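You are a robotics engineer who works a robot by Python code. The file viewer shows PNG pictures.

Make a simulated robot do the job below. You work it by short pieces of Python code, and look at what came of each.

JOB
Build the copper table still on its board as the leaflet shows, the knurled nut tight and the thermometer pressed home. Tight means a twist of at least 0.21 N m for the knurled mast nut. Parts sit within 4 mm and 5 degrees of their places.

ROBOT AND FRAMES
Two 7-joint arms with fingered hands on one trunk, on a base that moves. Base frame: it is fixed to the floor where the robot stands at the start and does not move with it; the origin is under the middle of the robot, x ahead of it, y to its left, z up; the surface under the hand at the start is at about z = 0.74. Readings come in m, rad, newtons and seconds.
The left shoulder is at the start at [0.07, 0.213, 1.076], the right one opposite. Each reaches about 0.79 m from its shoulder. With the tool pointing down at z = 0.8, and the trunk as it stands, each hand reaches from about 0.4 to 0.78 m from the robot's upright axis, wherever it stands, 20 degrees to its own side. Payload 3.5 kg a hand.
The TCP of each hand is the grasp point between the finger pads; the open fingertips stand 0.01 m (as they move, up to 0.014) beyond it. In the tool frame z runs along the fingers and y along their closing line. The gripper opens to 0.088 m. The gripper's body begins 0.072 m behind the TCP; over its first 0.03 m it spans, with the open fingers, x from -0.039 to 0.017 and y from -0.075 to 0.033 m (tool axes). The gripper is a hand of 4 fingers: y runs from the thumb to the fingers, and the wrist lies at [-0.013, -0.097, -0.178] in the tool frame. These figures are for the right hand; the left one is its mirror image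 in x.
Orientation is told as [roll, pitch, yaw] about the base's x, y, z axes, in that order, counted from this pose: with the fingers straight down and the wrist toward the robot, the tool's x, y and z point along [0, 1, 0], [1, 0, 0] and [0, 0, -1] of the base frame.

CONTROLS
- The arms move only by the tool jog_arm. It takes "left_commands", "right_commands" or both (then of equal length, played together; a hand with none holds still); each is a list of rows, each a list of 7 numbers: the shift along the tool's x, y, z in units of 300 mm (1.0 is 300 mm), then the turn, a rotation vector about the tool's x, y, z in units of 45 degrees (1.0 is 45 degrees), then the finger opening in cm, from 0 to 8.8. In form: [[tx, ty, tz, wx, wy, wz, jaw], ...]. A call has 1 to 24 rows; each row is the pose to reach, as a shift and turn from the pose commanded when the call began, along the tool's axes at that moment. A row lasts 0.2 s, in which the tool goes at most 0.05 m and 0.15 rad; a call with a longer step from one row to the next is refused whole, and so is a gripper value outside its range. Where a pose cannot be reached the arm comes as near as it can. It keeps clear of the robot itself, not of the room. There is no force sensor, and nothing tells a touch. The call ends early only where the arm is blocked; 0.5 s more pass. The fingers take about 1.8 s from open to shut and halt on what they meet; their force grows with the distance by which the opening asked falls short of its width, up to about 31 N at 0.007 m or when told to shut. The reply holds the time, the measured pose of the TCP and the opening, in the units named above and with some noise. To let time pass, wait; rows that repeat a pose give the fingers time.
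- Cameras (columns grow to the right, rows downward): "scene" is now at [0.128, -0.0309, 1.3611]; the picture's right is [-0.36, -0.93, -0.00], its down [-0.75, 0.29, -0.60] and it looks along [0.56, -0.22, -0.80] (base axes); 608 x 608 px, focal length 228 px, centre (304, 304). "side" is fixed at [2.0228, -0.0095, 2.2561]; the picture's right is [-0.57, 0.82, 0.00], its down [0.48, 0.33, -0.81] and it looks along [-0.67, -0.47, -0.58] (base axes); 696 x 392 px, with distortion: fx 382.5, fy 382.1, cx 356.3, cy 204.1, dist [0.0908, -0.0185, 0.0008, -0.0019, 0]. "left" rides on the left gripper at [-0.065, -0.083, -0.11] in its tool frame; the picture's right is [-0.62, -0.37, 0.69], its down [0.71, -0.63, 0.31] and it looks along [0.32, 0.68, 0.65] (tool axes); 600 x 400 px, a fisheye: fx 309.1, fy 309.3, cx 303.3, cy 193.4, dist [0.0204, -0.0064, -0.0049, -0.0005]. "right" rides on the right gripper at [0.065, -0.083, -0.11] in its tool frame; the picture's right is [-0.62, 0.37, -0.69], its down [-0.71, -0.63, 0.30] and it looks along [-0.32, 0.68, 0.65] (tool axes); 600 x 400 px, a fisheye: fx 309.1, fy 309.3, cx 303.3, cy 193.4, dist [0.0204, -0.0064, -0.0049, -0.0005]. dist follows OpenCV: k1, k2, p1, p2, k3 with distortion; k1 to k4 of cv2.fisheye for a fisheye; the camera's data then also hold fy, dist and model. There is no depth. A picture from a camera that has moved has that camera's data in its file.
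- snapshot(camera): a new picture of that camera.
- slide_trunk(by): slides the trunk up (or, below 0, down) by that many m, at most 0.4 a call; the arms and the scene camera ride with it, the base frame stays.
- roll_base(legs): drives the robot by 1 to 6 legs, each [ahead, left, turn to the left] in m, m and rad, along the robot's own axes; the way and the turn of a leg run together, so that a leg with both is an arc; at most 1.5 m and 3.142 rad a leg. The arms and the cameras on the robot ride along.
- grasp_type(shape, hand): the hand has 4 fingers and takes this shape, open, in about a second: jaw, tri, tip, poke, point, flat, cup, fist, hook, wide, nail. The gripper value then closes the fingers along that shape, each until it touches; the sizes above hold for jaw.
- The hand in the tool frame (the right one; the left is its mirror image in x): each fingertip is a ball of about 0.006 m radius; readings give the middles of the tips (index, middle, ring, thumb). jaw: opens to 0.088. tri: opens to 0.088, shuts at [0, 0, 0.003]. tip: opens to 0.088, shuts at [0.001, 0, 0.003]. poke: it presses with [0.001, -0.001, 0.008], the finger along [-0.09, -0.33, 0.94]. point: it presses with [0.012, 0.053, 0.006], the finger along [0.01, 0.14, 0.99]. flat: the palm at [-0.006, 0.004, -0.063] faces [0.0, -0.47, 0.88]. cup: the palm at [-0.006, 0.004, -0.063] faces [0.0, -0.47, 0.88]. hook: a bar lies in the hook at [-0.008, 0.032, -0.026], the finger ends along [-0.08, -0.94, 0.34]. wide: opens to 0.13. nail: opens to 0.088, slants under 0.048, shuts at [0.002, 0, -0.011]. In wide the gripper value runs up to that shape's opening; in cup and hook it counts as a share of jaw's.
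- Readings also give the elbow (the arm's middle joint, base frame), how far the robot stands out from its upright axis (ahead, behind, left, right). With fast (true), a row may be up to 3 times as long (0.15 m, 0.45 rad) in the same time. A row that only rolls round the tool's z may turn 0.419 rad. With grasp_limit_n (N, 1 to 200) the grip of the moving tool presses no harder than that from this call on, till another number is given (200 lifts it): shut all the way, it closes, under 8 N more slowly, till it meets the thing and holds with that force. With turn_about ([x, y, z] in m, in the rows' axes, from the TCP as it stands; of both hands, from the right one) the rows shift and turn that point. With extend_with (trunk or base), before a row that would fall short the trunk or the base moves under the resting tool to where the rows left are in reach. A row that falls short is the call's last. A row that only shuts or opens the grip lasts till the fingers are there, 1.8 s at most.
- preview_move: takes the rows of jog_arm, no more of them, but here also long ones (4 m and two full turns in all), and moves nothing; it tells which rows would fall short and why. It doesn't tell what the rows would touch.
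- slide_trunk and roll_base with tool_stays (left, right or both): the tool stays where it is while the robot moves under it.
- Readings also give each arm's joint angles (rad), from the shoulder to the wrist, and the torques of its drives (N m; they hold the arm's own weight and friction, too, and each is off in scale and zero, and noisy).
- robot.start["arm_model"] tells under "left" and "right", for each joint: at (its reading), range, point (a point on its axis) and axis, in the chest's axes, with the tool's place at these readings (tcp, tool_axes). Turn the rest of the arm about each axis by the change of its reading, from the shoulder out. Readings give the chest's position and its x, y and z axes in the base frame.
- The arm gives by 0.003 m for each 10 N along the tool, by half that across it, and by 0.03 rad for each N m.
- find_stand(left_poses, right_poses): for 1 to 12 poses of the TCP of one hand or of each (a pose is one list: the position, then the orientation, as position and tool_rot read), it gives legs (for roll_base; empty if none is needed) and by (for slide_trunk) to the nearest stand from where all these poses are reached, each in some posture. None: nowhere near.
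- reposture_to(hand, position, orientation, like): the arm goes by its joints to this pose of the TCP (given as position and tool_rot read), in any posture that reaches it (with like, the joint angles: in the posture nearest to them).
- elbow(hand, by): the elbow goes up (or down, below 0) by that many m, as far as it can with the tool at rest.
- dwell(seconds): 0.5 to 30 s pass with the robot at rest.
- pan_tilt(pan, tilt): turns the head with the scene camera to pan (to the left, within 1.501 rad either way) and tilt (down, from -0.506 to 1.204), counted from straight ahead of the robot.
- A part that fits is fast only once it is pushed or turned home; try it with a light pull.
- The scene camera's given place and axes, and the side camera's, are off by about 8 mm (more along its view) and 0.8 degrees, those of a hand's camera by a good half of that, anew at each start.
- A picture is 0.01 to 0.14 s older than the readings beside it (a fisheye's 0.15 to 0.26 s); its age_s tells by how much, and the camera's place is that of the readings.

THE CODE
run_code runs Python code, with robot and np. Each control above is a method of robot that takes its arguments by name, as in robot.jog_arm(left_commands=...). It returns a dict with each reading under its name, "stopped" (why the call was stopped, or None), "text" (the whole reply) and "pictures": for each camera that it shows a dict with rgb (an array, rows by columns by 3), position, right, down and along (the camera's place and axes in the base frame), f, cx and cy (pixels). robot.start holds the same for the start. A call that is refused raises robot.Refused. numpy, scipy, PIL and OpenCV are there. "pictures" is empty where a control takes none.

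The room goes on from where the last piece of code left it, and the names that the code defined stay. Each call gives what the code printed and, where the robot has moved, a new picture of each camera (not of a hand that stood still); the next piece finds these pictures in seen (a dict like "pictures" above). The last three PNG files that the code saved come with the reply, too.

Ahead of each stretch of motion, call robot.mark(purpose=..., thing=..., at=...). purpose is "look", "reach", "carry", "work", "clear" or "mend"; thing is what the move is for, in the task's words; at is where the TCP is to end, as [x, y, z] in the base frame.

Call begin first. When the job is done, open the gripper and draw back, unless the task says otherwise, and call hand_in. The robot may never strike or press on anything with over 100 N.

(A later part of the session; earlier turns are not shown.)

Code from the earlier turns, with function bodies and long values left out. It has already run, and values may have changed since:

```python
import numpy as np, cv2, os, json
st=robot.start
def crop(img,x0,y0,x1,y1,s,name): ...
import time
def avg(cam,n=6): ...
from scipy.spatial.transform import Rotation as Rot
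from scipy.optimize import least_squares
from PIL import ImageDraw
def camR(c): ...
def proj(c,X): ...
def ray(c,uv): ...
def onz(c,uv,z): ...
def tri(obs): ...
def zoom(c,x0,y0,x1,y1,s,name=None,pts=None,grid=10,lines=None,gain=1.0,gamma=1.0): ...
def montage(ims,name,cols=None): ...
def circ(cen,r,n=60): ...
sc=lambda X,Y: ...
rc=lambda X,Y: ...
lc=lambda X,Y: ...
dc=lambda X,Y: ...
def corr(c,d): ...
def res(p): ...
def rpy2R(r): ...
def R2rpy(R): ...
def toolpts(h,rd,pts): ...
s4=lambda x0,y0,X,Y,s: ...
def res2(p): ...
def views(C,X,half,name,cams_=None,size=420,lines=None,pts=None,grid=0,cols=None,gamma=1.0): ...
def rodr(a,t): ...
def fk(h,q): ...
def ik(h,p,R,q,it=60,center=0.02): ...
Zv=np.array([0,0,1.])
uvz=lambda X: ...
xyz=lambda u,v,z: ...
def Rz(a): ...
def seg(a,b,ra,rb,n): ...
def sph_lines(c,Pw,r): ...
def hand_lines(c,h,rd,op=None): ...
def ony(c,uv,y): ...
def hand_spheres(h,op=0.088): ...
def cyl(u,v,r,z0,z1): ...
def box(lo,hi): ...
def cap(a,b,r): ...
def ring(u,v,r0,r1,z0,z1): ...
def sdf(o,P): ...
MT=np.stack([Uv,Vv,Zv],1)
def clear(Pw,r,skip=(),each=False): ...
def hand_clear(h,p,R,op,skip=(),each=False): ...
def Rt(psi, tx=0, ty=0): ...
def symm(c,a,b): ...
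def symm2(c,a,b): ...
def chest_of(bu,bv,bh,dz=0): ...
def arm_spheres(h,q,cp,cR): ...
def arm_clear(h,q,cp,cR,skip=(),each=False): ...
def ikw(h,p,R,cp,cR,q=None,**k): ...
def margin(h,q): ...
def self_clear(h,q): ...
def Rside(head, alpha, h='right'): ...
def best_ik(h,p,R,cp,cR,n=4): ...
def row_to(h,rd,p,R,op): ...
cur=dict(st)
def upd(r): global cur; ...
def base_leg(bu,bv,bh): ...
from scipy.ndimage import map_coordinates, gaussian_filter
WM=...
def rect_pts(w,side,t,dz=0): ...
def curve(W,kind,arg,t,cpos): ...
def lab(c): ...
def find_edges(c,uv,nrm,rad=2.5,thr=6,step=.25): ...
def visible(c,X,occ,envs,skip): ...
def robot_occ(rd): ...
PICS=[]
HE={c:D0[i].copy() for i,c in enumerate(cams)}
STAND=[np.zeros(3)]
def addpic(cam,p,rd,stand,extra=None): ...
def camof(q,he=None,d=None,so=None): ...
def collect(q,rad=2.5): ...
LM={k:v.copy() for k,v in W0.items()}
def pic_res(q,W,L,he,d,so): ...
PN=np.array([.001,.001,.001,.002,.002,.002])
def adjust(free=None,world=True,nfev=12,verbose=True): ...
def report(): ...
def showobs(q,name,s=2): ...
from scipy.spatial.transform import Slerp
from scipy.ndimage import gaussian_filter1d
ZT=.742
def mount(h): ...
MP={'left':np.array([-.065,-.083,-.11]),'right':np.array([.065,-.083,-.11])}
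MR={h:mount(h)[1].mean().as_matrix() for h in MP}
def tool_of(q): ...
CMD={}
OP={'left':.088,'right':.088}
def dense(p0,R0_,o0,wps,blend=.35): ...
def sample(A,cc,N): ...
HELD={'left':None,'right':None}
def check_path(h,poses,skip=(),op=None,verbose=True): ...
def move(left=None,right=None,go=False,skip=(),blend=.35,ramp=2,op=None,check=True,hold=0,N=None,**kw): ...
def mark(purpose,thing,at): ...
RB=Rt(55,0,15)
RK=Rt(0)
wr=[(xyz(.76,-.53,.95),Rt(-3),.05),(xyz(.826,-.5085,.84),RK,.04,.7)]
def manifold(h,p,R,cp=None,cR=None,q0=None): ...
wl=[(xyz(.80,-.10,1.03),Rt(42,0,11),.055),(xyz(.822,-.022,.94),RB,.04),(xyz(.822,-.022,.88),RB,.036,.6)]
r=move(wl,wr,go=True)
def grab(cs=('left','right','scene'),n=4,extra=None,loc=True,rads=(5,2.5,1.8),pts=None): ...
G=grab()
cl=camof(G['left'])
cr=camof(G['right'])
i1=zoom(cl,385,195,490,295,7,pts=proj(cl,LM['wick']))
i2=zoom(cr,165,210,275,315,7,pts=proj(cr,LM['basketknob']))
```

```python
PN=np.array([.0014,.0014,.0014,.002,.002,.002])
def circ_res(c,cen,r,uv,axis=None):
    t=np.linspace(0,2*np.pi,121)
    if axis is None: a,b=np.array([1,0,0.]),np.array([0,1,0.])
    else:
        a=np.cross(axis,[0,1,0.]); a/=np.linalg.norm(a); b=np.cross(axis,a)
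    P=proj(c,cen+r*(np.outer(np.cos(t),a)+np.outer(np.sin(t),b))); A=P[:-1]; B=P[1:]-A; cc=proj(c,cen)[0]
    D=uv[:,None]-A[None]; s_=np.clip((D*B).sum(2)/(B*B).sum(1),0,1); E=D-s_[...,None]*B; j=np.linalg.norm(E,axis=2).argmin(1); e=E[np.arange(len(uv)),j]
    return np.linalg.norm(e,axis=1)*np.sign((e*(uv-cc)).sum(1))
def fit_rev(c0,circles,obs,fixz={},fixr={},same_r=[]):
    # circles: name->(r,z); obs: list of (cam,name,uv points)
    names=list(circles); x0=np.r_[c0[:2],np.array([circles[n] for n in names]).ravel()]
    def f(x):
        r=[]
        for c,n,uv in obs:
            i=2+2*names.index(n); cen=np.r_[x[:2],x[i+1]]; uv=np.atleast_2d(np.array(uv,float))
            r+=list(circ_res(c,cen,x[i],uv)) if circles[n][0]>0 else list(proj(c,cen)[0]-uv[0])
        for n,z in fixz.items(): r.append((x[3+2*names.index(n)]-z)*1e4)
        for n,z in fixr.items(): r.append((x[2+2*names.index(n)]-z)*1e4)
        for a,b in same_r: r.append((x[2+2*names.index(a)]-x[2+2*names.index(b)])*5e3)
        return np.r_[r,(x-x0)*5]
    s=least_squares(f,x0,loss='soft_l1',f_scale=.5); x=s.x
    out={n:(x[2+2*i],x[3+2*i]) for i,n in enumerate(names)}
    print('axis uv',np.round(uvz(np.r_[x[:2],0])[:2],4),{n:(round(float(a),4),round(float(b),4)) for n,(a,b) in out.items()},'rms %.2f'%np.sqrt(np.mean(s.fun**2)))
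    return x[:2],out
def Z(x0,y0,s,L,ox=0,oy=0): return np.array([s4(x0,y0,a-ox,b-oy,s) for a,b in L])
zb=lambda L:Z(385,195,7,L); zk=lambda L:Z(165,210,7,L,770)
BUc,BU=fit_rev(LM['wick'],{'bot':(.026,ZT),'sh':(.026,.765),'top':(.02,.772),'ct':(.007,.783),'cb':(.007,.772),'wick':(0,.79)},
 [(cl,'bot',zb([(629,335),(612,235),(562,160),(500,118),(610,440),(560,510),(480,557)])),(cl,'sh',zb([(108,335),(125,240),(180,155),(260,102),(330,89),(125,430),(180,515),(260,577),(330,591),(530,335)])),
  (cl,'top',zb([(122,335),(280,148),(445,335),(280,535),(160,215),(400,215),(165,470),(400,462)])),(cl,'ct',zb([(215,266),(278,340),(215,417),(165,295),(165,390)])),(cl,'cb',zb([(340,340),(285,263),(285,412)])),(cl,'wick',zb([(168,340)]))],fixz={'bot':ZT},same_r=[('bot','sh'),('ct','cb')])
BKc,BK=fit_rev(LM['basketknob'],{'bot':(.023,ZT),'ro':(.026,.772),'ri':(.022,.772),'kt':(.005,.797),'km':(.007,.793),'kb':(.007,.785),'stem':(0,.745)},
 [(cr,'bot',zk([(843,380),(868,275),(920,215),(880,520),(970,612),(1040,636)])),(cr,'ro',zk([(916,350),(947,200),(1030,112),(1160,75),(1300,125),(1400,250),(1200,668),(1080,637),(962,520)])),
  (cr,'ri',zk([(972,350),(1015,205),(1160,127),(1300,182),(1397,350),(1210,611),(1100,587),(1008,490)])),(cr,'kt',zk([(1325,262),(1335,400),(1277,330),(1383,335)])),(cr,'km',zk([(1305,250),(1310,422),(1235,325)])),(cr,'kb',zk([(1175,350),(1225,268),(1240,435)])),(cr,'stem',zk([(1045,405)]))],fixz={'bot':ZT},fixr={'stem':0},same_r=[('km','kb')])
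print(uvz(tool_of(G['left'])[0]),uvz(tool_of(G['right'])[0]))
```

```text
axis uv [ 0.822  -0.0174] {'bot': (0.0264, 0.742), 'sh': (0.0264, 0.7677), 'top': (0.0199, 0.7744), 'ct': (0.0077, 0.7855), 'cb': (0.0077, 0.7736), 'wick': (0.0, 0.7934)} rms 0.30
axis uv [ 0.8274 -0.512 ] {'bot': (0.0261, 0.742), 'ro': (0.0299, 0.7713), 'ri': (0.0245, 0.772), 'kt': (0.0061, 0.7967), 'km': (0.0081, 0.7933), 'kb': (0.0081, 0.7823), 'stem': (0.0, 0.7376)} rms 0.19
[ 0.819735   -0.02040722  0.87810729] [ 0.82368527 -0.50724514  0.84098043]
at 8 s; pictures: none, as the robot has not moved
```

```python
def tips_lines(q,r=.006):
    h=q['cam']; c=camof(q); p,R=tool_of(q); T=p+np.array(q['rd'][h+'_fingertips'])@R.T
    return sph_lines(c,T,[r]*4),proj(c,T)
L,p=tips_lines(G['left']); i1=zoom(cl,230,170,360,310,5.5,lines=L,pts=p,gain=1.8,gamma=.7)
L,p=tips_lines(G['right']); i2=zoom(cr,230,170,360,310,5.5,lines=L,pts=p,gain=1.3,gamma=.8)
montage([i1,i2],'a.png')
L,p=tips_lines(PICS[5]); i1=zoom(camof(PICS[5]),230,150,390,360,4.5,lines=L,pts=p,gain=1.5,gamma=.7)
L,p=tips_lines(PICS[6]); i2=zoom(camof(PICS[6]),210,150,370,360,4.5,lines=L,pts=p,gain=1.3,gamma=.8)
montage([i1,i2],'b.png')
montage([zoom(cr,0,200,60,320,6),zoom(cl,330,200,450,400,3.6),zoom(camof(G['scene']),335,230,395,300,9)],'c.png')
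```

```text
at 8 s; pictures: a.png, b.png, c.png
```

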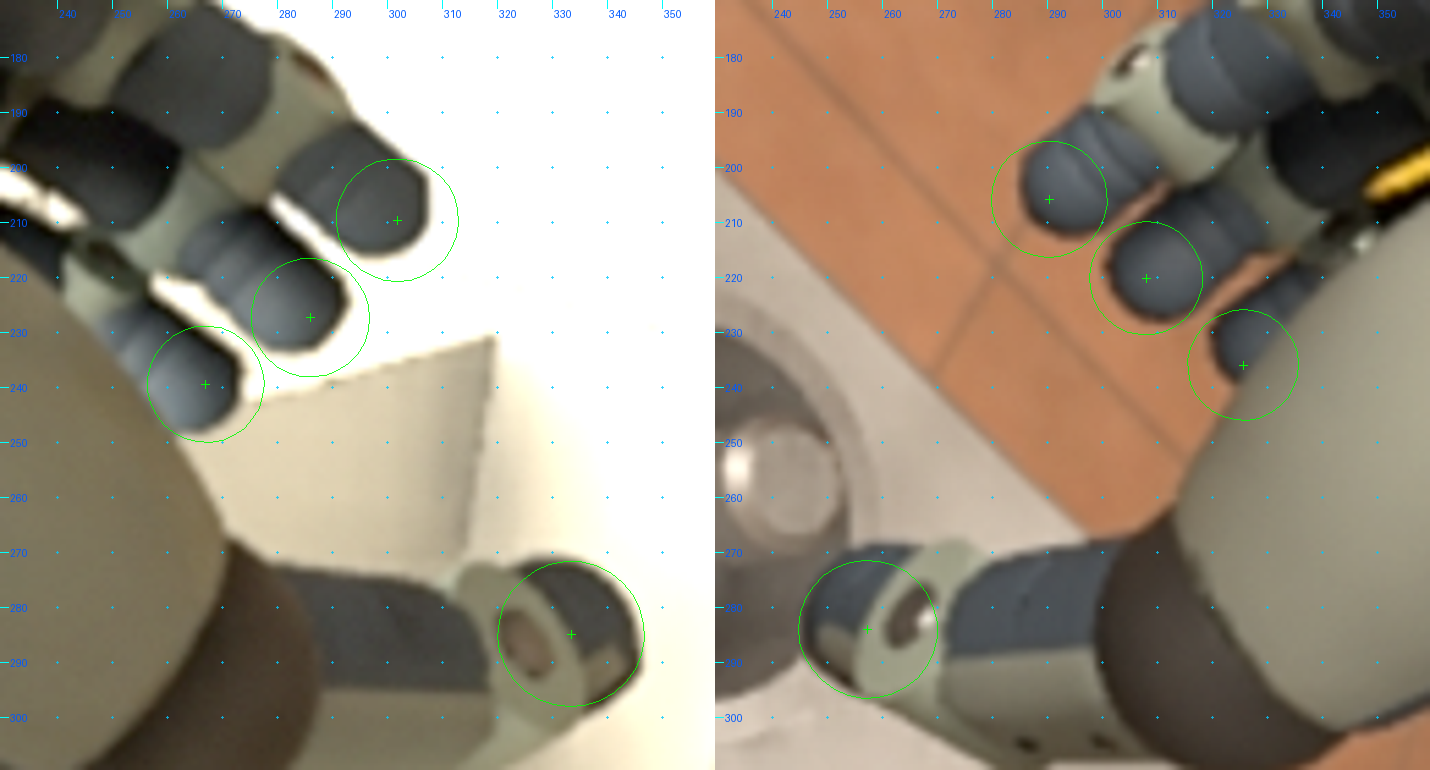

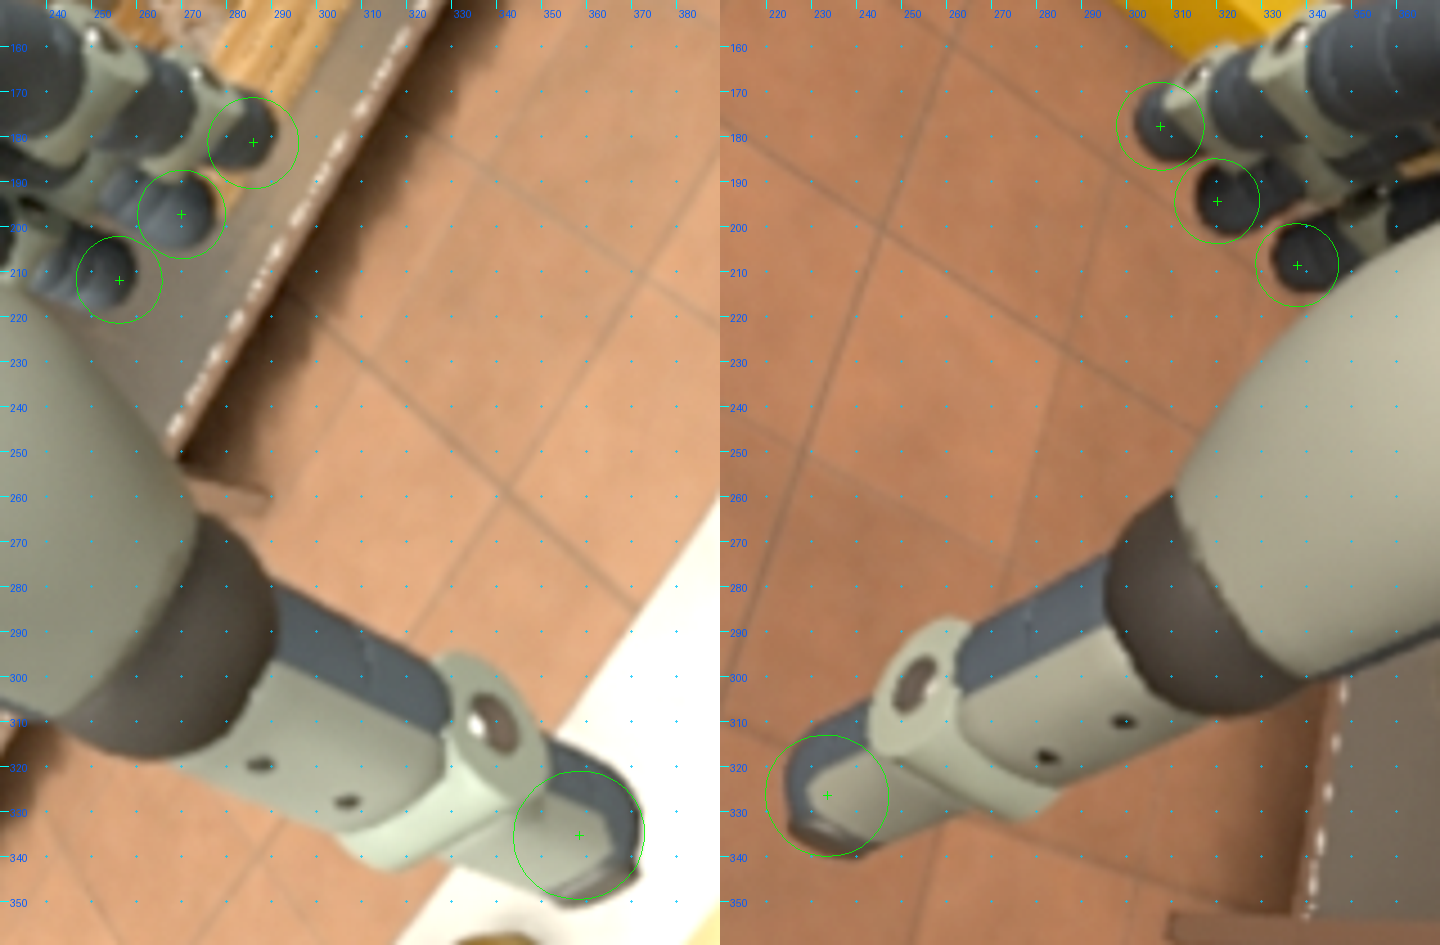

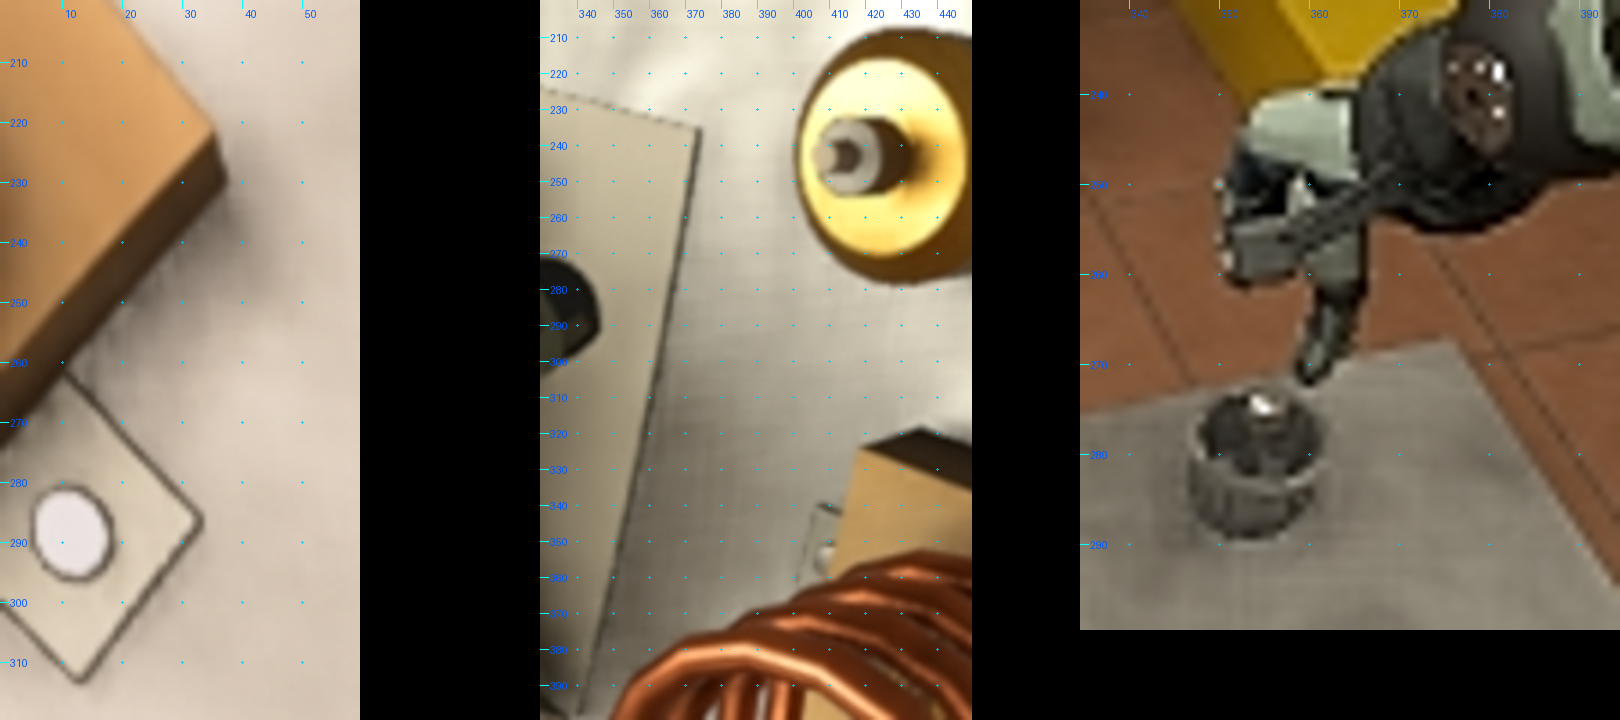

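```python
def frame_of(ax):
    ax=np.array(ax,float); ax/=np.linalg.norm(ax); v=np.cross(Zv,ax); s_=np.linalg.norm(v)
    return np.eye(3) if s_<1e-9 else rodr(v/s_,np.arctan2(s_,ax[2]))
def rev_sil(c,prof,pos,R,scale=1.,extra=(),dens=2.0):
    """local contour points, their pixels and outward normals for a body of revolution"""
    prof=np.array(prof,float); cl_=R.T@(c['position']-pos)/scale; t=np.linspace(0,2*np.pi,73); pw=lambda L:proj(c,pos+scale*L@R.T)
    C=[pw(np.stack([r*np.cos(t),r*np.sin(t),z+0*t],1)) for r,z in prof]; allp=np.vstack(C); o=np.floor(allp.min(0))-3; sz=np.ceil(allp.max(0)-o)+4; K=6
    if sz.max()>900: return np.zeros((0,3)),np.zeros((0,2)),np.zeros((0,2))
    M=np.zeros((int(sz[1]*K),int(sz[0]*K)),np.uint8)
    for i in range(len(prof)-1):
        n=max(1,int(abs(prof[i+1,1]-prof[i,1])/.012))
        for k in range(n):
            a,b=[prof[i]+(prof[i+1]-prof[i])*(k+j)/n for j in(0,1)]
            P=np.vstack([pw(np.stack([r*np.cos(t),r*np.sin(t),z+0*t],1)) for r,z in(a,b)])
            cv2.fillConvexPoly(M,cv2.convexHull(np.round((P-o)*K*16).astype(np.int32)),1,shift=4)
    DT=cv2.distanceTransform(M,cv2.DIST_L2,5)/K; L=[];T=[];fl=[]
    for i,(r,z) in enumerate(list(prof)+list(extra)):
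        if r<=0: continue
        per=np.linalg.norm(np.diff(pw(np.stack([r*np.cos(t),r*np.sin(t),z+0*t],1)),axis=0),axis=1).sum(); a=np.linspace(0,2*np.pi,max(8,int(per/dens)),endpoint=False)
        L.append(np.stack([r*np.cos(a),r*np.sin(a),z+0*a],1)); T.append(np.stack([-np.sin(a),np.cos(a),0*a],1)); fl.append(np.full(len(a),i>=len(prof)))
    D=np.hypot(*cl_[:2]); a0=np.arctan2(cl_[1],cl_[0])
    for (r0,z0),(r1,z1) in zip(prof[:-1],prof[1:]):
        if abs(z1-z0)<1e-5: continue
        cs=(r0+(r1-r0)/(z1-z0)*(cl_[2]-z0))/D
        if abs(cs)>=1: continue
        for sg in(-1,1):
            a=a0+sg*np.arccos(cs); A=np.array([r0*np.cos(a),r0*np.sin(a),z0]); B=np.array([r1*np.cos(a),r1*np.sin(a),z1]); n=int(np.linalg.norm(np.diff(pw(np.array([A,B])),axis=0))/dens)
            if n<1: continue
            s_=(np.arange(n)+.5)/n; L.append(A+np.outer(s_,B-A)); T.append(np.tile((B-A)/np.linalg.norm(B-A),(n,1))); fl.append(np.zeros(n,bool))
    L=np.vstack(L);T=np.vstack(T);fl=np.concatenate(fl); uv=pw(L); tg=pw(L+1e-5*T)-uv; tg/=np.linalg.norm(tg,axis=1)[:,None]+1e-15; n=np.stack([tg[:,1],-tg[:,0]],1)
    dt=lambda p:map_coordinates(DT,[(p[:,1]-o[1])*K,(p[:,0]-o[0])*K],order=1)
    n*=np.where(dt(uv+n)>dt(uv-n),-1,1)[:,None]; keep=(dt(uv)<.33)|fl
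    return L[keep],uv[keep],n[keep]
PROF={'burner':[(.0264,0),(.0264,.0257),(.0199,.0324),(.0077,.0324),(.0077,.0435),(.003,.0435),(.003,.0514)],
      'basket':[(.0261,0),(.0261,.027),(.0299,.027),(.0299,.0295),(.0081,.0295),(.0081,.0513),(.0061,.0547)]}
WM['burner']=np.array([.822,-.0205,1.]); WM['basket']=np.array([.8265,-.5095,.94])
_curve0=curve
def curve(W,kind,arg,t,cpos):
    if kind in PROF and kind in W: w=W[kind]; return xyz(w[0],w[1],W['table'][4])+w[2]*t
    return _curve0(W,kind,arg,t,cpos)
def collect_body(q,k,rad=2):
    c=camof(q); w=WM[k]; pos=xyz(w[0],w[1],WM['table'][4]); q['obs']=[o for o in q['obs'] if o[0]!=k]
    if (pos-c['position'])@c['along']<.03: return
    L,uv,n=rev_sil(c,PROF[k],pos,np.eye(3),w[2],dens=2.5)
    if len(L)==0: return
    ok=visible(c,pos+w[2]*L+[0,0,.002],q['occ'],{a:b for a,b in q['env'].items() if a!=k},k)
    if not ok.any(): return
    e,g,_=find_edges(c,uv[ok],n[ok],rad,thr=4)
    if g.sum()>3: q['obs'].append((k,None,L[ok][g],e[g],n[ok][g]))
for q in PICS:
    q['pts'].pop('wick',None); q['pts'].pop('basketknob',None)
LM['racktabR']=onz(cr,(11.2,288.6),.7445); LM['leafback']=onz(cl,(373.8,235.5),.744)
G['right']['pts']={'racktabR':np.array(s4(0,200,72,533,6))}; G['left']['pts']={'leafback':np.array(s4(330,200,700-540,129,3.6))}
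PICS[5]['pts']['racktabR']=np.array(s4(310,100,742,566,4)); PICS[6]['pts']['racktabR']=np.array(s4(0,0,281,337,3.5)); PICS[2]['pts']['racktabR']=np.array(rc(845,766))
PICS[1]['pts']['leafback']=np.array(lc(241,571)); PICS[4]['pts']['leafback']=np.array(s4(170,260,111,310,5)); PICS[2]['pts']['leafback']=np.array(rc(563,108))
G['left']['known']=[(toolpts('left',cur,cur['left_fingertips'])[i],np.array(s4(230,170,*uv,5.5)),4.) for i,uv in enumerate([(383,207),(299,306),(194,386),(572,628)])]
G['right']['known']=[(toolpts('right',cur,cur['right_fingertips'])[i],np.array(s4(230,170,*uv,5.5,)),4.) for i,uv in enumerate([(1066-715,190),(1156-715,273),(1253-715,342),(872-715,622)])]
def fix_known(q):
    # fingertips are known relative to the camera's own reported pose, not to the noisy TCP reading
    h=q['cam']; R=camR(q['raw'])@MR[h].T; p=q['raw']['position']-R@MP[h]; T=p+np.array(q['rd'][h+'_fingertips'])@R.T
    q['tips']=[(T[i],k[1],4.) for i,k in enumerate(q.pop('known'))]
for q in(PICS[1],PICS[2],G['left'],G['right']): fix_known(q)
_pic_res0=pic_res
def pic_res(q,W,L,he,d,so):
    r=[_pic_res0(q,W,L,he,d,so)]
    if 'tips' in q:
        c=corr(q['raw'],he); r+=[(proj(c,X)[0]-uv)/s_ for X,uv,s_ in q['tips']]
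    return np.concatenate(r)
PICS[0]['known']=[(X,uv,2.) for X,uv,s_ in PICS[0]['known']]
for q in PICS[:7]:
    for k in('burner','basket'): collect_body(q,k,2)
# the close pictures start from my hand-picked fits
for q,k,cen in((G['left'],'burner',BUc),(G['right'],'basket',BKc)):
    keep=WM[k].copy(); WM[k][:]=np.r_[uvz(np.r_[cen,0])[:2],1.]; zt=WM['table'][4]; WM['table'][4]=ZT; collect_body(q,k,2); WM[k][:]=keep; WM['table'][4]=zt
t0=time.time(); cov,idx=adjust(nfev=8)
for q in PICS:
    for k in('burner','basket'): collect_body(q,k,1.5)
cov,idx=adjust(nfev=6); report(); print([np.round(q['d']/PN,1).tolist() for q in PICS],time.time()-t0)
for h in('left','right'): print(h,uvz(tool_of(G[h])[0]))
```

```text
[(431, 0.1), (303, 0.08), (426, 0.1), (406, 0.1), (416, 0.09), (160, 0.13), (119, 0.11), (141, 0.13), (121, 0.31), (343, 0.08)]
[(430, 0.1), (301, 0.08), (426, 0.1), (404, 0.09), (416, 0.09), (147, 0.11), (117, 0.11), (143, 0.13), (103, 0.17), (369, 0.09)]
scene [-3.   0.5 -6. ] [ 0.61 -0.65  0.38] sd [1.5 1.3 1.4]
left [0.8 3.4 0.3] [ 0.29  0.75 -0.08] sd [0.8 0.7 1.2]
right [ 4.9  2.6 -6.7] [-0.09 -0.25  0.2 ] sd [0.8 0.8 1.4]
side [ 1.9  0.  -5.2] [-0.04  0.35 -0.67] sd [4.3 4.3 4.9]
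table [ 0.2928  0.8873 -0.631   0.5019  0.7415 -0.    ]
board [ 3.849e-01  5.354e-01 -2.947e-01  4.540e-02  7.539e-01 -4.000e-04]
rack [ 6.799e-01  7.603e-01 -4.044e-01 -2.500e-02  7.662e-01  4.000e-04]
ringL [ 0.4604 -0.0347  0.8292  0.0434  0.0544  0.0042]
ringR [ 0.4603 -0.2195  0.8491  0.0335  0.0447  0.0039]
mast [ 0.5083 -0.1366  0.0072]
burner [ 0.8222 -0.02    1.0041]
basket [ 0.8274 -0.5118  0.9916]
stands [[0.     0.     0.    ]
 [0.0013 0.0022 0.0004]]
[[-0.2, 0.2, -0.3, -0.2, -0.3, 0.1], [0.7, -0.4, -0.0, 0.5, 0.8, -0.0], [1.1, 0.3, -0.1, -0.5, -0.9, -0.4], [0.0, 0.0, -0.0, -0.0, 0.0, -0.0], [0.1, -0.0, 0.2, 0.2, -0.0, 0.1], [-1.8, 0.6, 0.1, 0.3, -0.6, -0.2], [-0.1, -0.6, -1.0, 0.5, 0.3, 0.5], [0.7, 0.6, -0.6, -0.7, 0.2, 0.1], [-0.4, 0.7, 0.6, -0.1, 0.5, 0.1], [-0.0, -0.1, 0.1, 0.2, 0.1, -0.1]] 47.100669860839844
left [ 0.82078327 -0.02248014  0.8775459 ]
right [ 0.82444509 -0.50754134  0.84137107]
at 8 s; pictures: none, as the robot has not moved
```

```python
ZT=WM['table'][4]; ZB=WM['board'][4]
def sync(G,hs=('left','right')):
    for h in hs:
        if h in G:
            p,R=tool_of(G[h]); print('sync',h,np.round(uvz(p-CMD[h][0])*1000,1),np.round(Rot.from_matrix(R@CMD[h][1].T).as_rotvec()@MT*1000)); CMD[h]=(p,R)
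sync(G)
RB=Rt(57,0,10); gl=np.array([.002,0,.003]); gr=np.array([-.002,0,.003])
pL=xyz(.8222,-.020,.782)-RB@gl; pR=xyz(.8274,-.5118,.7875)-RK@gr
wl=[(pL+[0,0,.03],RB,.034,.6),(pL,RB,.032,.3)]; wr=[(pR+[0,0,.02],RK,.036,.5),(pR,RK,.034,.3)]
print(hand_clear('left',pL,RB,.032,each=True))
r=move(wl,wr,go=True,skip=['burner','basket'])
G=grab(('left','right'))
cl=camof(G['left']); cr=camof(G['right'])
def body_lines(c,k,pos=None,R=np.eye(3),s=1.):
    if pos is None: w=WM[k]; pos=xyz(w[0],w[1],ZT); s=w[2]
    return [proj(c,pos+s*circ([0,0,z],r)@R.T) for r,z in PROF[k]]
L,p=tips_lines(G['left']); i1=zoom(cl,250,170,410,330,4.8,lines=L+body_lines(cl,'burner'),gain=1.2,gamma=.8)
L,p=tips_lines(G['right']); i2=zoom(cr,190,170,350,330,4.8,lines=L+body_lines(cr,'basket'),gain=1.2,gamma=.8)
montage([i1,i2],'a.png')
```

```text
sync left [-1.2 -0.5 -2.5] [-1. -1. -4.]
sync right [-1.6  1.   1.4] [-2. -2. -5.]
{'table': np.float64(0.031), 'coil': np.float64(0.032), 'burner': np.float64(-0.001)}
left 7 rows; hand (0.031, 'table', 6) arm (0.038, 'coil', 6) held (9.0,) ikerr 0.0000 margin 0.33 [ 1.9  -0.01  0.25  1.16  1.04 -0.44  0.67]
right 7 rows; hand (0.037, 'table', 6) arm (0.119, 'head', 6) held (9.0,) ikerr 0.0000 margin 0.23 [ 1.81 -0.14 -0.4   0.91 -0.47 -0.18  0.19]
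left at [ 0.8243 -0.0214  0.7846] read-cmd mm [-1.  -1.4  2.4] mrad [-0.  2.  2.] w 0.0331 t 9.5
right at [ 0.8274 -0.5098  0.7905] read-cmd mm [-1.2 -3.1 -1.5] mrad [1. 2. 3.] w 0.034 t 9.5
NOTE ["left joints allow a turn about the tool's z of: [2.967, -0.349]", "right joints allow a turn about the tool's z of: [1.222, -0.349]"]
[(25, 0.08), (18, 0.09)]
{'left': [0.1, -0.2, -0.9, -0.1, 0.1, -0.2], 'right': [1.2, -1.4, 0.1, 0.2, 0.4, 0.1]}
at 9 s; pictures: scene, right, left, side, a.png
```

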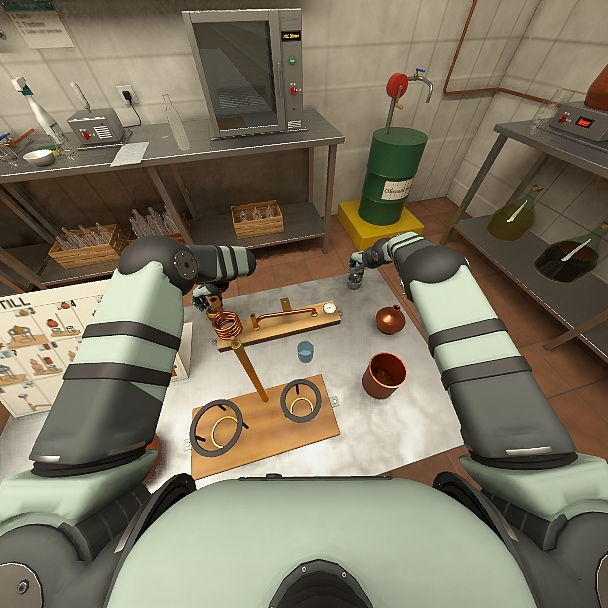

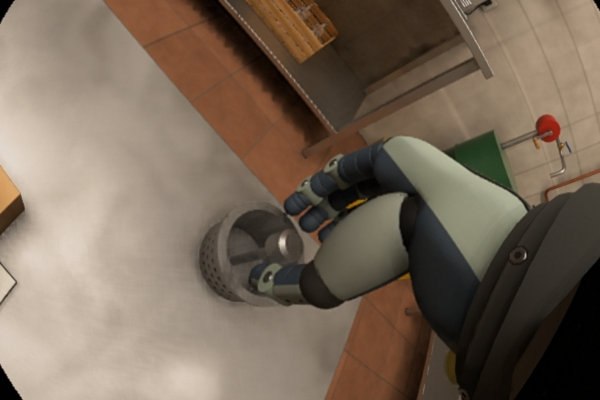

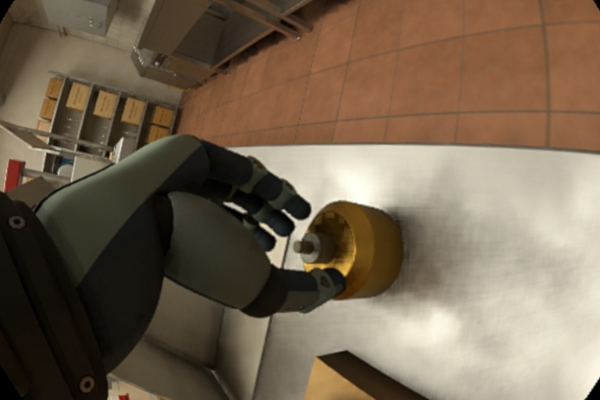

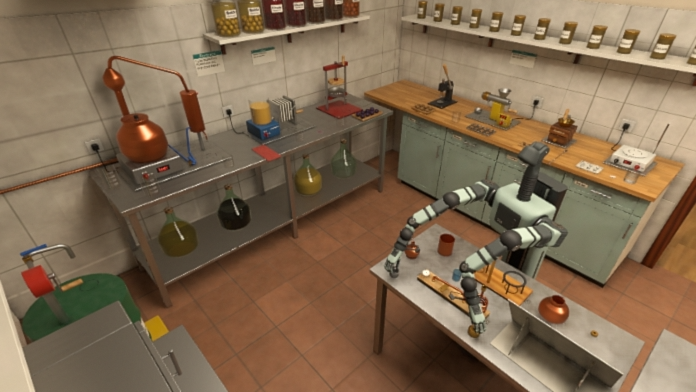

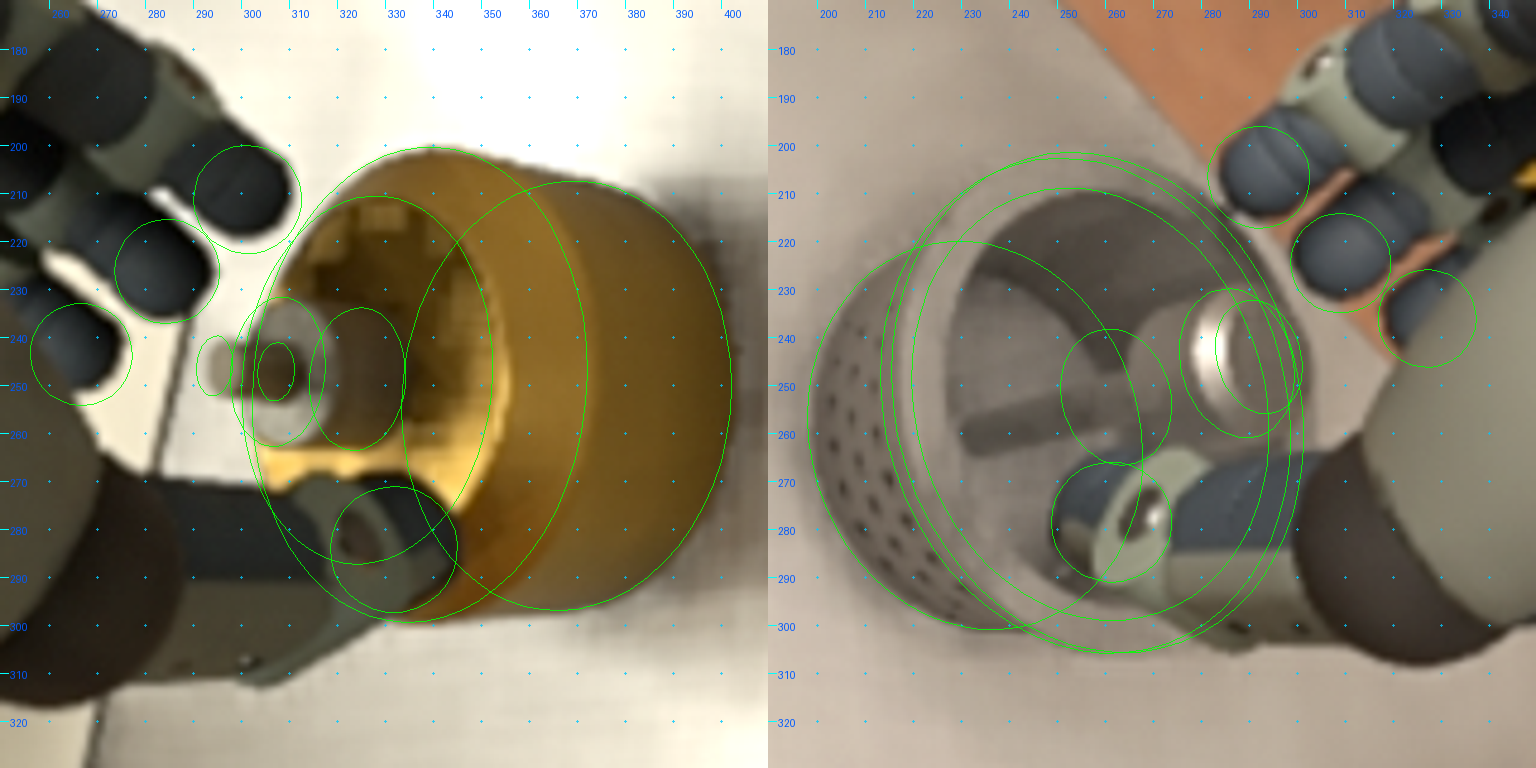

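```python
def grip(left=None,right=None,n=1,**kw):
    rows={}
    for h,o in(('left',left),('right',right)):
        if o is not None: rows[h+'_commands']=[[0,0,0,0,0,0,o*100]]*n; OP[h]=o
    r=upd(robot.jog_arm(**rows,**kw))
    for h,o in(('left',left),('right',right)):
        if o is not None: print(h,'w',r[h+'_gripper_width'],r[h+'_fingertips'],np.round(uvz(np.array(r[h+'_position'])-CMD[h][0])*1000,1),'t',r['t'])
    print([l for l in r['text'].split('\n') if (':' not in l or l.split(':')[0] not in st) and 'allow a turn' not in l])
    return r
r=grip(0,0,grasp_limit_n=18)
G=grab(('left','right'))
cl=camof(G['left']); cr=camof(G['right'])
L,p=tips_lines(G['left']); i1=zoom(cl,250,170,410,330,4.8,lines=L+body_lines(cl,'burner'),gain=1.2,gamma=.8)
L,p=tips_lines(G['right']); i2=zoom(cr,190,170,350,330,4.8,lines=L+body_lines(cr,'basket'),gain=1.2,gamma=.8)
montage([i1,i2],'a.png')
```

```text
left w 0.0101 [[-0.0052, 0.0106, 0.004], [0.0096, 0.0105, 0.0021], [0.0232, 0.0048, -0.0002], [-0.0002, -0.0127, 0.0032]] [-0.6 -1.5  2.7] t 11.0
right w 0.0092 [[0.0051, 0.0085, 0.0039], [-0.0093, 0.0052, 0.0046], [-0.0228, 0.0033, 0.0011], [0.0001, -0.0165, 0.0024]] [-1.  -2.9 -1.6] t 11.0
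[]
[(25, 0.08), (19, 0.06)]
{'left': [0.0, -0.5, -0.7, -0.2, 0.1, -0.3], 'right': [1.0, -1.3, -0.1, 0.2, 0.3, 0.0]}
at 11 s; pictures: scene, right, left, side, a.png
```

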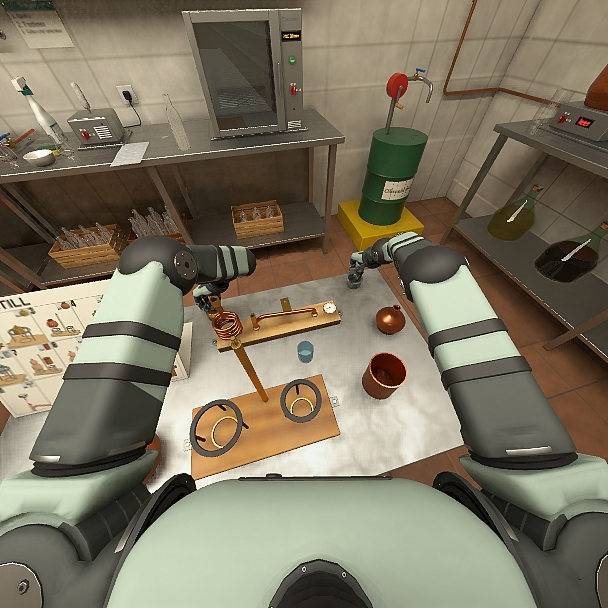

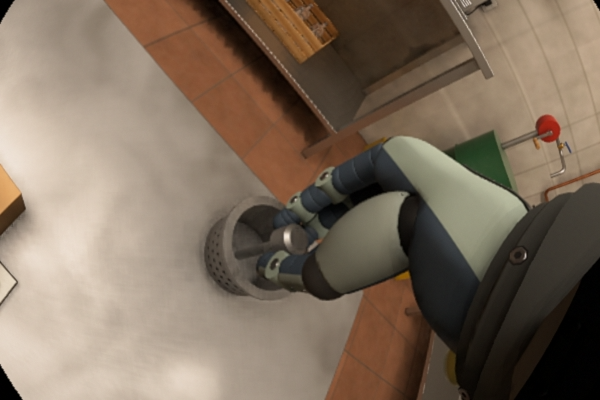

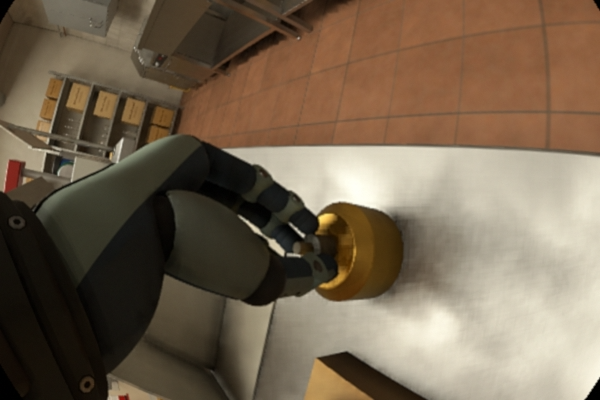

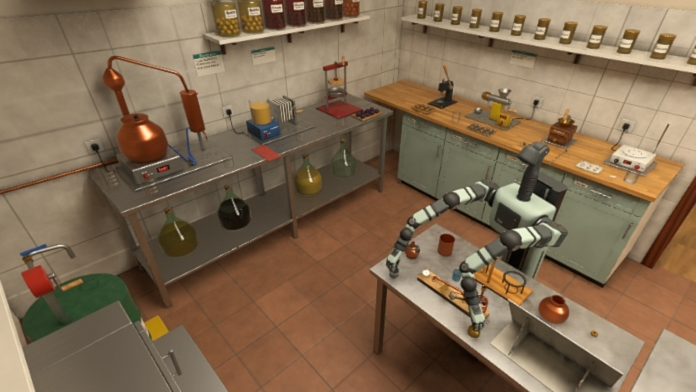

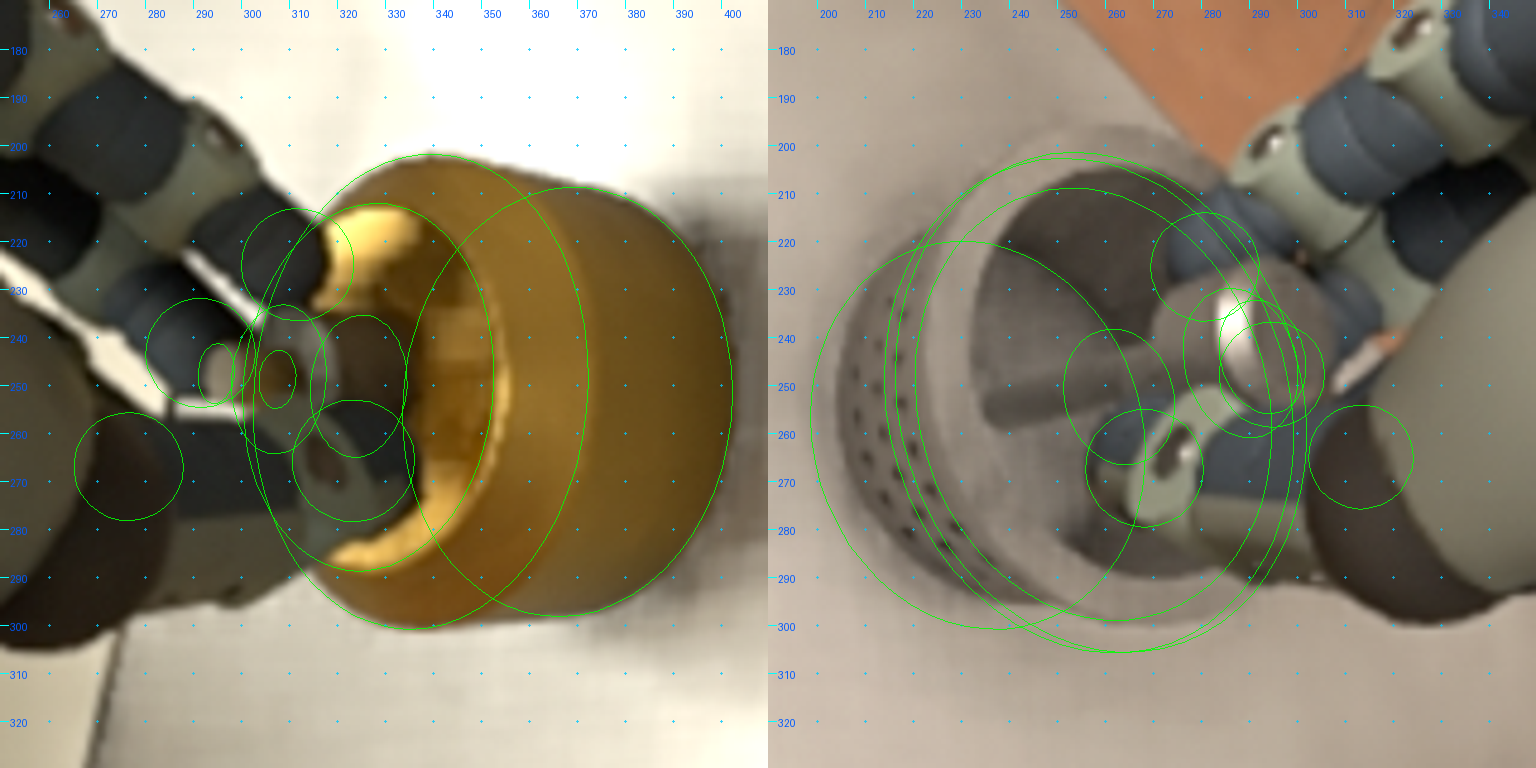

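```python
def toolcam(q):
    h=q['cam']; c=dict(q['raw']); c['position']=MP[h].copy(); c['right'],c['down'],c['along']=MR[h].T; return corr(c,HE[h])
def tool_occ(q,grow=1.):
    h=q['cam']; S=hand_spheres(h,max(q['rd'][h+'_gripper_width'],0)); T=np.array(q['rd'][h+'_fingertips'])
    return np.r_[S*[1,1,1,grow],np.c_[T,[.0065]*4]]
def occ_ok(c,X,occ,m=.001):
    d=X-c['position']; D=np.linalg.norm(d,axis=1); d=d/D[:,None]; uv=proj(c,X); H,Wd=c['rgb'].shape[:2]
    ok=(uv[:,0]>4)&(uv[:,0]<Wd-5)&(uv[:,1]>4)&(uv[:,1]<H-5)
    if occ is None or not len(occ): return ok
    o=occ[:,:3]-c['position']; keep=np.linalg.norm(o,axis=1)>occ[:,3]+.012; o=o[keep]; rr=occ[keep,3]
    t=np.clip(d@o.T,0,D[:,None]); return ok&(np.sqrt(np.maximum((o**2).sum(1)[None]-2*t*(d@o.T)+t*t,0))>rr[None]+m).all(1)
def fit_body(prof,views_,pos,ax,rads=(6,3,2,1.5),extra=(),sp=(.01,.01,.01),st_=.2,scale=1.,ss=1e-5,name=None,thr=3,zs=4,zrange=None,vis=None):
    """views_: list of (cam, occluding spheres); free: position, tilt, scale"""
    x0=np.r_[pos,0,0,scale]; x=x0.copy(); F=frame_of(ax); Rof=lambda x:F@Rot.from_rotvec([x[3],x[4],0]).as_matrix(); sg=np.r_[sp,st_,st_,ss]
    for rad in rads:
        obs=[]
        for c,occ in views_:
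            L,uv,n=rev_sil(c,prof,x[:3],Rof(x),x[5],extra); X=x[:3]+x[5]*L@Rof(x).T; ok=occ_ok(c,X,occ)
            if zrange is not None: ok&=(L[:,2]>=zrange[0])&(L[:,2]<=zrange[1])
            if vis is not None: ok&=vis(c,X)
            if ok.sum()<2: continue
            e,g,_=find_edges(c,uv[ok],n[ok],rad,thr=thr); obs.append((c,L[ok][g],e[g],n[ok][g]))
        f=lambda x:np.concatenate([((proj(c,x[:3]+x[5]*L@Rof(x).T)-e)*n).sum(1)/.5 for c,L,e,n in obs])
        s=least_squares(lambda x:np.r_[np.sign(f(x))*np.sqrt(np.log1p((f(x)/(rad/2))**2))*(rad/2),(x-x0)/sg],x,x_scale=np.r_[.001,.001,.001,.02,.02,.01]); x=s.x
    sd=np.sqrt(np.diag(np.linalg.inv(s.jac.T@s.jac))); print('  fit n',[len(o[1]) for o in obs],'med %.2f px'%(np.median(np.abs(f(x)))*.5),'sd mm',np.round(sd[:3]*1000,1),'deg',np.round(np.degrees(sd[3:5]),1),'scale %.3f'%x[5])
    if name:
        ims=[]
        for c,L,e,n in obs:
            Ls=[proj(c,x[:3]+x[5]*circ([0,0,z],r)@Rof(x).T) for r,z in list(prof)+list(extra)]; A=np.vstack(Ls); m=(A.max(0)+A.min(0))/2; hw=min((A.max(0)-A.min(0)).max()*.6+4,220); s_=min(760,1500/len(obs))/(2*hw)
            x0_,y0_=int(max(0,m[0]-hw)),int(max(0,m[1]-hw)); im=zoom(c,x0_,y0_,m[0]+hw,m[1]+hw,s_,lines=Ls,grid=0,gamma=.8); d=ImageDraw.Draw(im)
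            for u,v in e: d.ellipse([(u-x0_+.5)*s_-2,(v-y0_+.5)*s_-2,(u-x0_+.5)*s_+1,(v-y0_+.5)*s_+1],fill=(255,0,255))
            ims.append(im)
        montage(ims,name)
    return x[:3],Rof(x)[:,2],x[5]
EXK=[(.0245,.0295)]
for q,nm in((PICS[-3],None),(PICS[-1],'a.png')):
    p,a,s_=fit_body(PROF['basket'],[(toolcam(q),tool_occ(q))],np.array([-.003,0.002*(nm is not None),.049]),[0,0,-1],scale=.9916,name=nm,st_=.05); print('basket bottom',np.round(p,4),'axis',np.round(a,3),'knob',np.round(p+a*.046,4))
for q,nm in((PICS[-4],None),(PICS[-2],'b.png')):
    p,a,s_=fit_body(PROF['burner'],[(toolcam(q),tool_occ(q))],RB.T@(xyz(.8222,-.02,ZT)-pL),RB.T@Zv,scale=1.004,name=nm,st_=.05); print('burner bottom',np.round(p,4),'axis',np.round(a,3),'collar',np.round(p+a*.0405,4))
```

```text
fit n [47] med 0.46 px sd mm [0.6 0.6 0.6] deg [1.2 1.4] scale 0.992
basket bottom [-0.0063  0.0021  0.0576] axis [0.043 0.062 0.997] knob [-0.0043  0.0049  0.1035]
  fit n [44] med 0.30 px sd mm [0.3 0.6 0.6] deg [1.5 0.9] scale 0.992
basket bottom [-0.0053  0.0081  0.0626] axis [-0.08  -0.033  0.996] knob [-0.009   0.0066  0.1084]
  fit n [137] med 0.23 px sd mm [0.1 0.1 0.2] deg [0.2 0.3] scale 1.004
burner bottom [-0.0062  0.0003  0.0449] axis [ 0.167 -0.01  -0.986] collar [ 0.0006 -0.0001  0.005 ]
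  fit n [128] med 0.21 px sd mm [0.1 0.2 0.2] deg [0.6 0.5] scale 1.004
burner bottom [-0.0057 -0.0001  0.0451] axis [ 0.176 -0.002 -0.984] collar [ 0.0014 -0.0001  0.0053]
at 11 s; pictures: a.png, b.png
```

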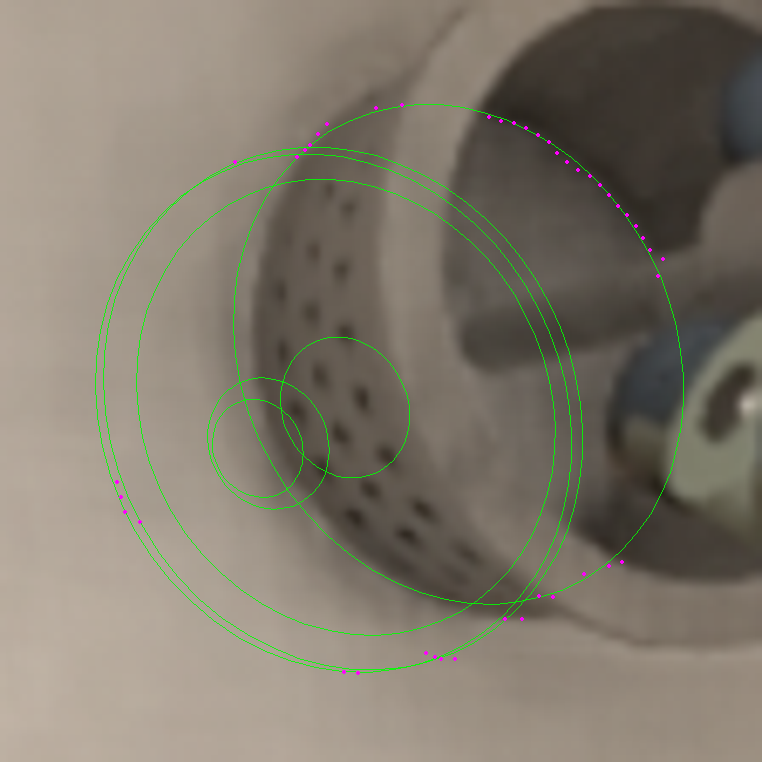

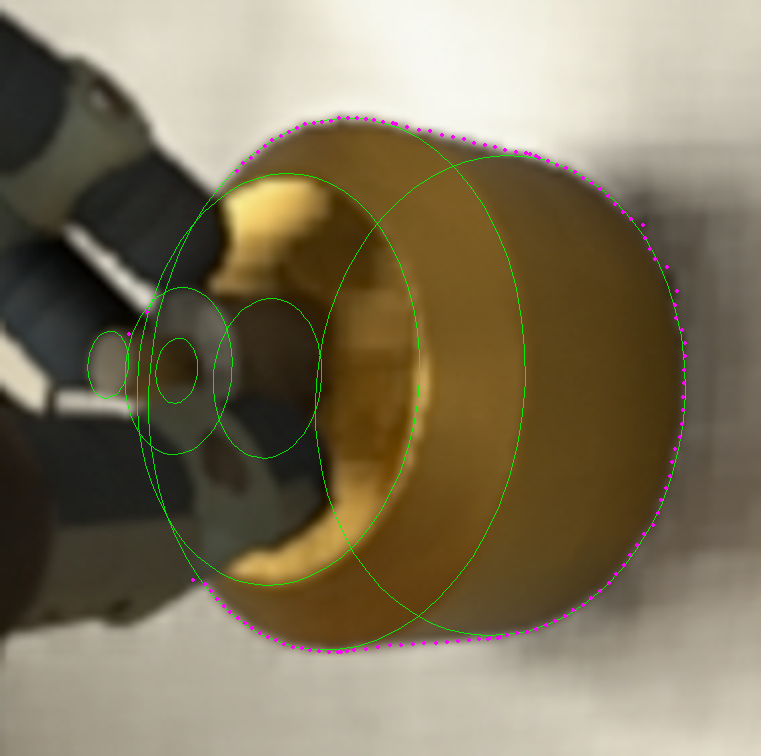

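```python
def frame_of(ax):
    ax=np.array(ax,float); ax/=np.linalg.norm(ax); a=np.cross([0,1.,0] if abs(ax[1])<.9 else [1.,0,0],ax); a/=np.linalg.norm(a); return np.stack([a,np.cross(ax,a),ax],1)
for q,nm,p0 in((PICS[-3],None,[-.002,0,.049]),(PICS[-1],'a.png',[-.004,.005,.049])):
    p,a,s_=fit_body(PROF['basket'],[(toolcam(q),tool_occ(q))],np.array(p0),[0,0,-1],scale=.9916,name=nm,st_=.05,extra=EXK,rads=(3,2,1.5)); print('basket bottom',np.round(p,4),'axis',np.round(a,3),'knob',np.round(p+a*.046,4))
```

```text
fit n [206] med 0.17 px sd mm [0.1 0.1 0.2] deg [0.2 0.2] scale 0.992
basket bottom [-0.0009 -0.0024  0.0458] axis [-0.004 -0.006 -1.   ] knob [-0.0011 -0.0027 -0.0002]
  fit n [197] med 0.14 px sd mm [0.1 0.1 0.2] deg [0.2 0.2] scale 0.992
basket bottom [-0.0013  0.0025  0.0456] axis [-0.007 -0.014 -1.   ] knob [-0.0016  0.0018 -0.0004]
at 11 s; pictures: a.png
```

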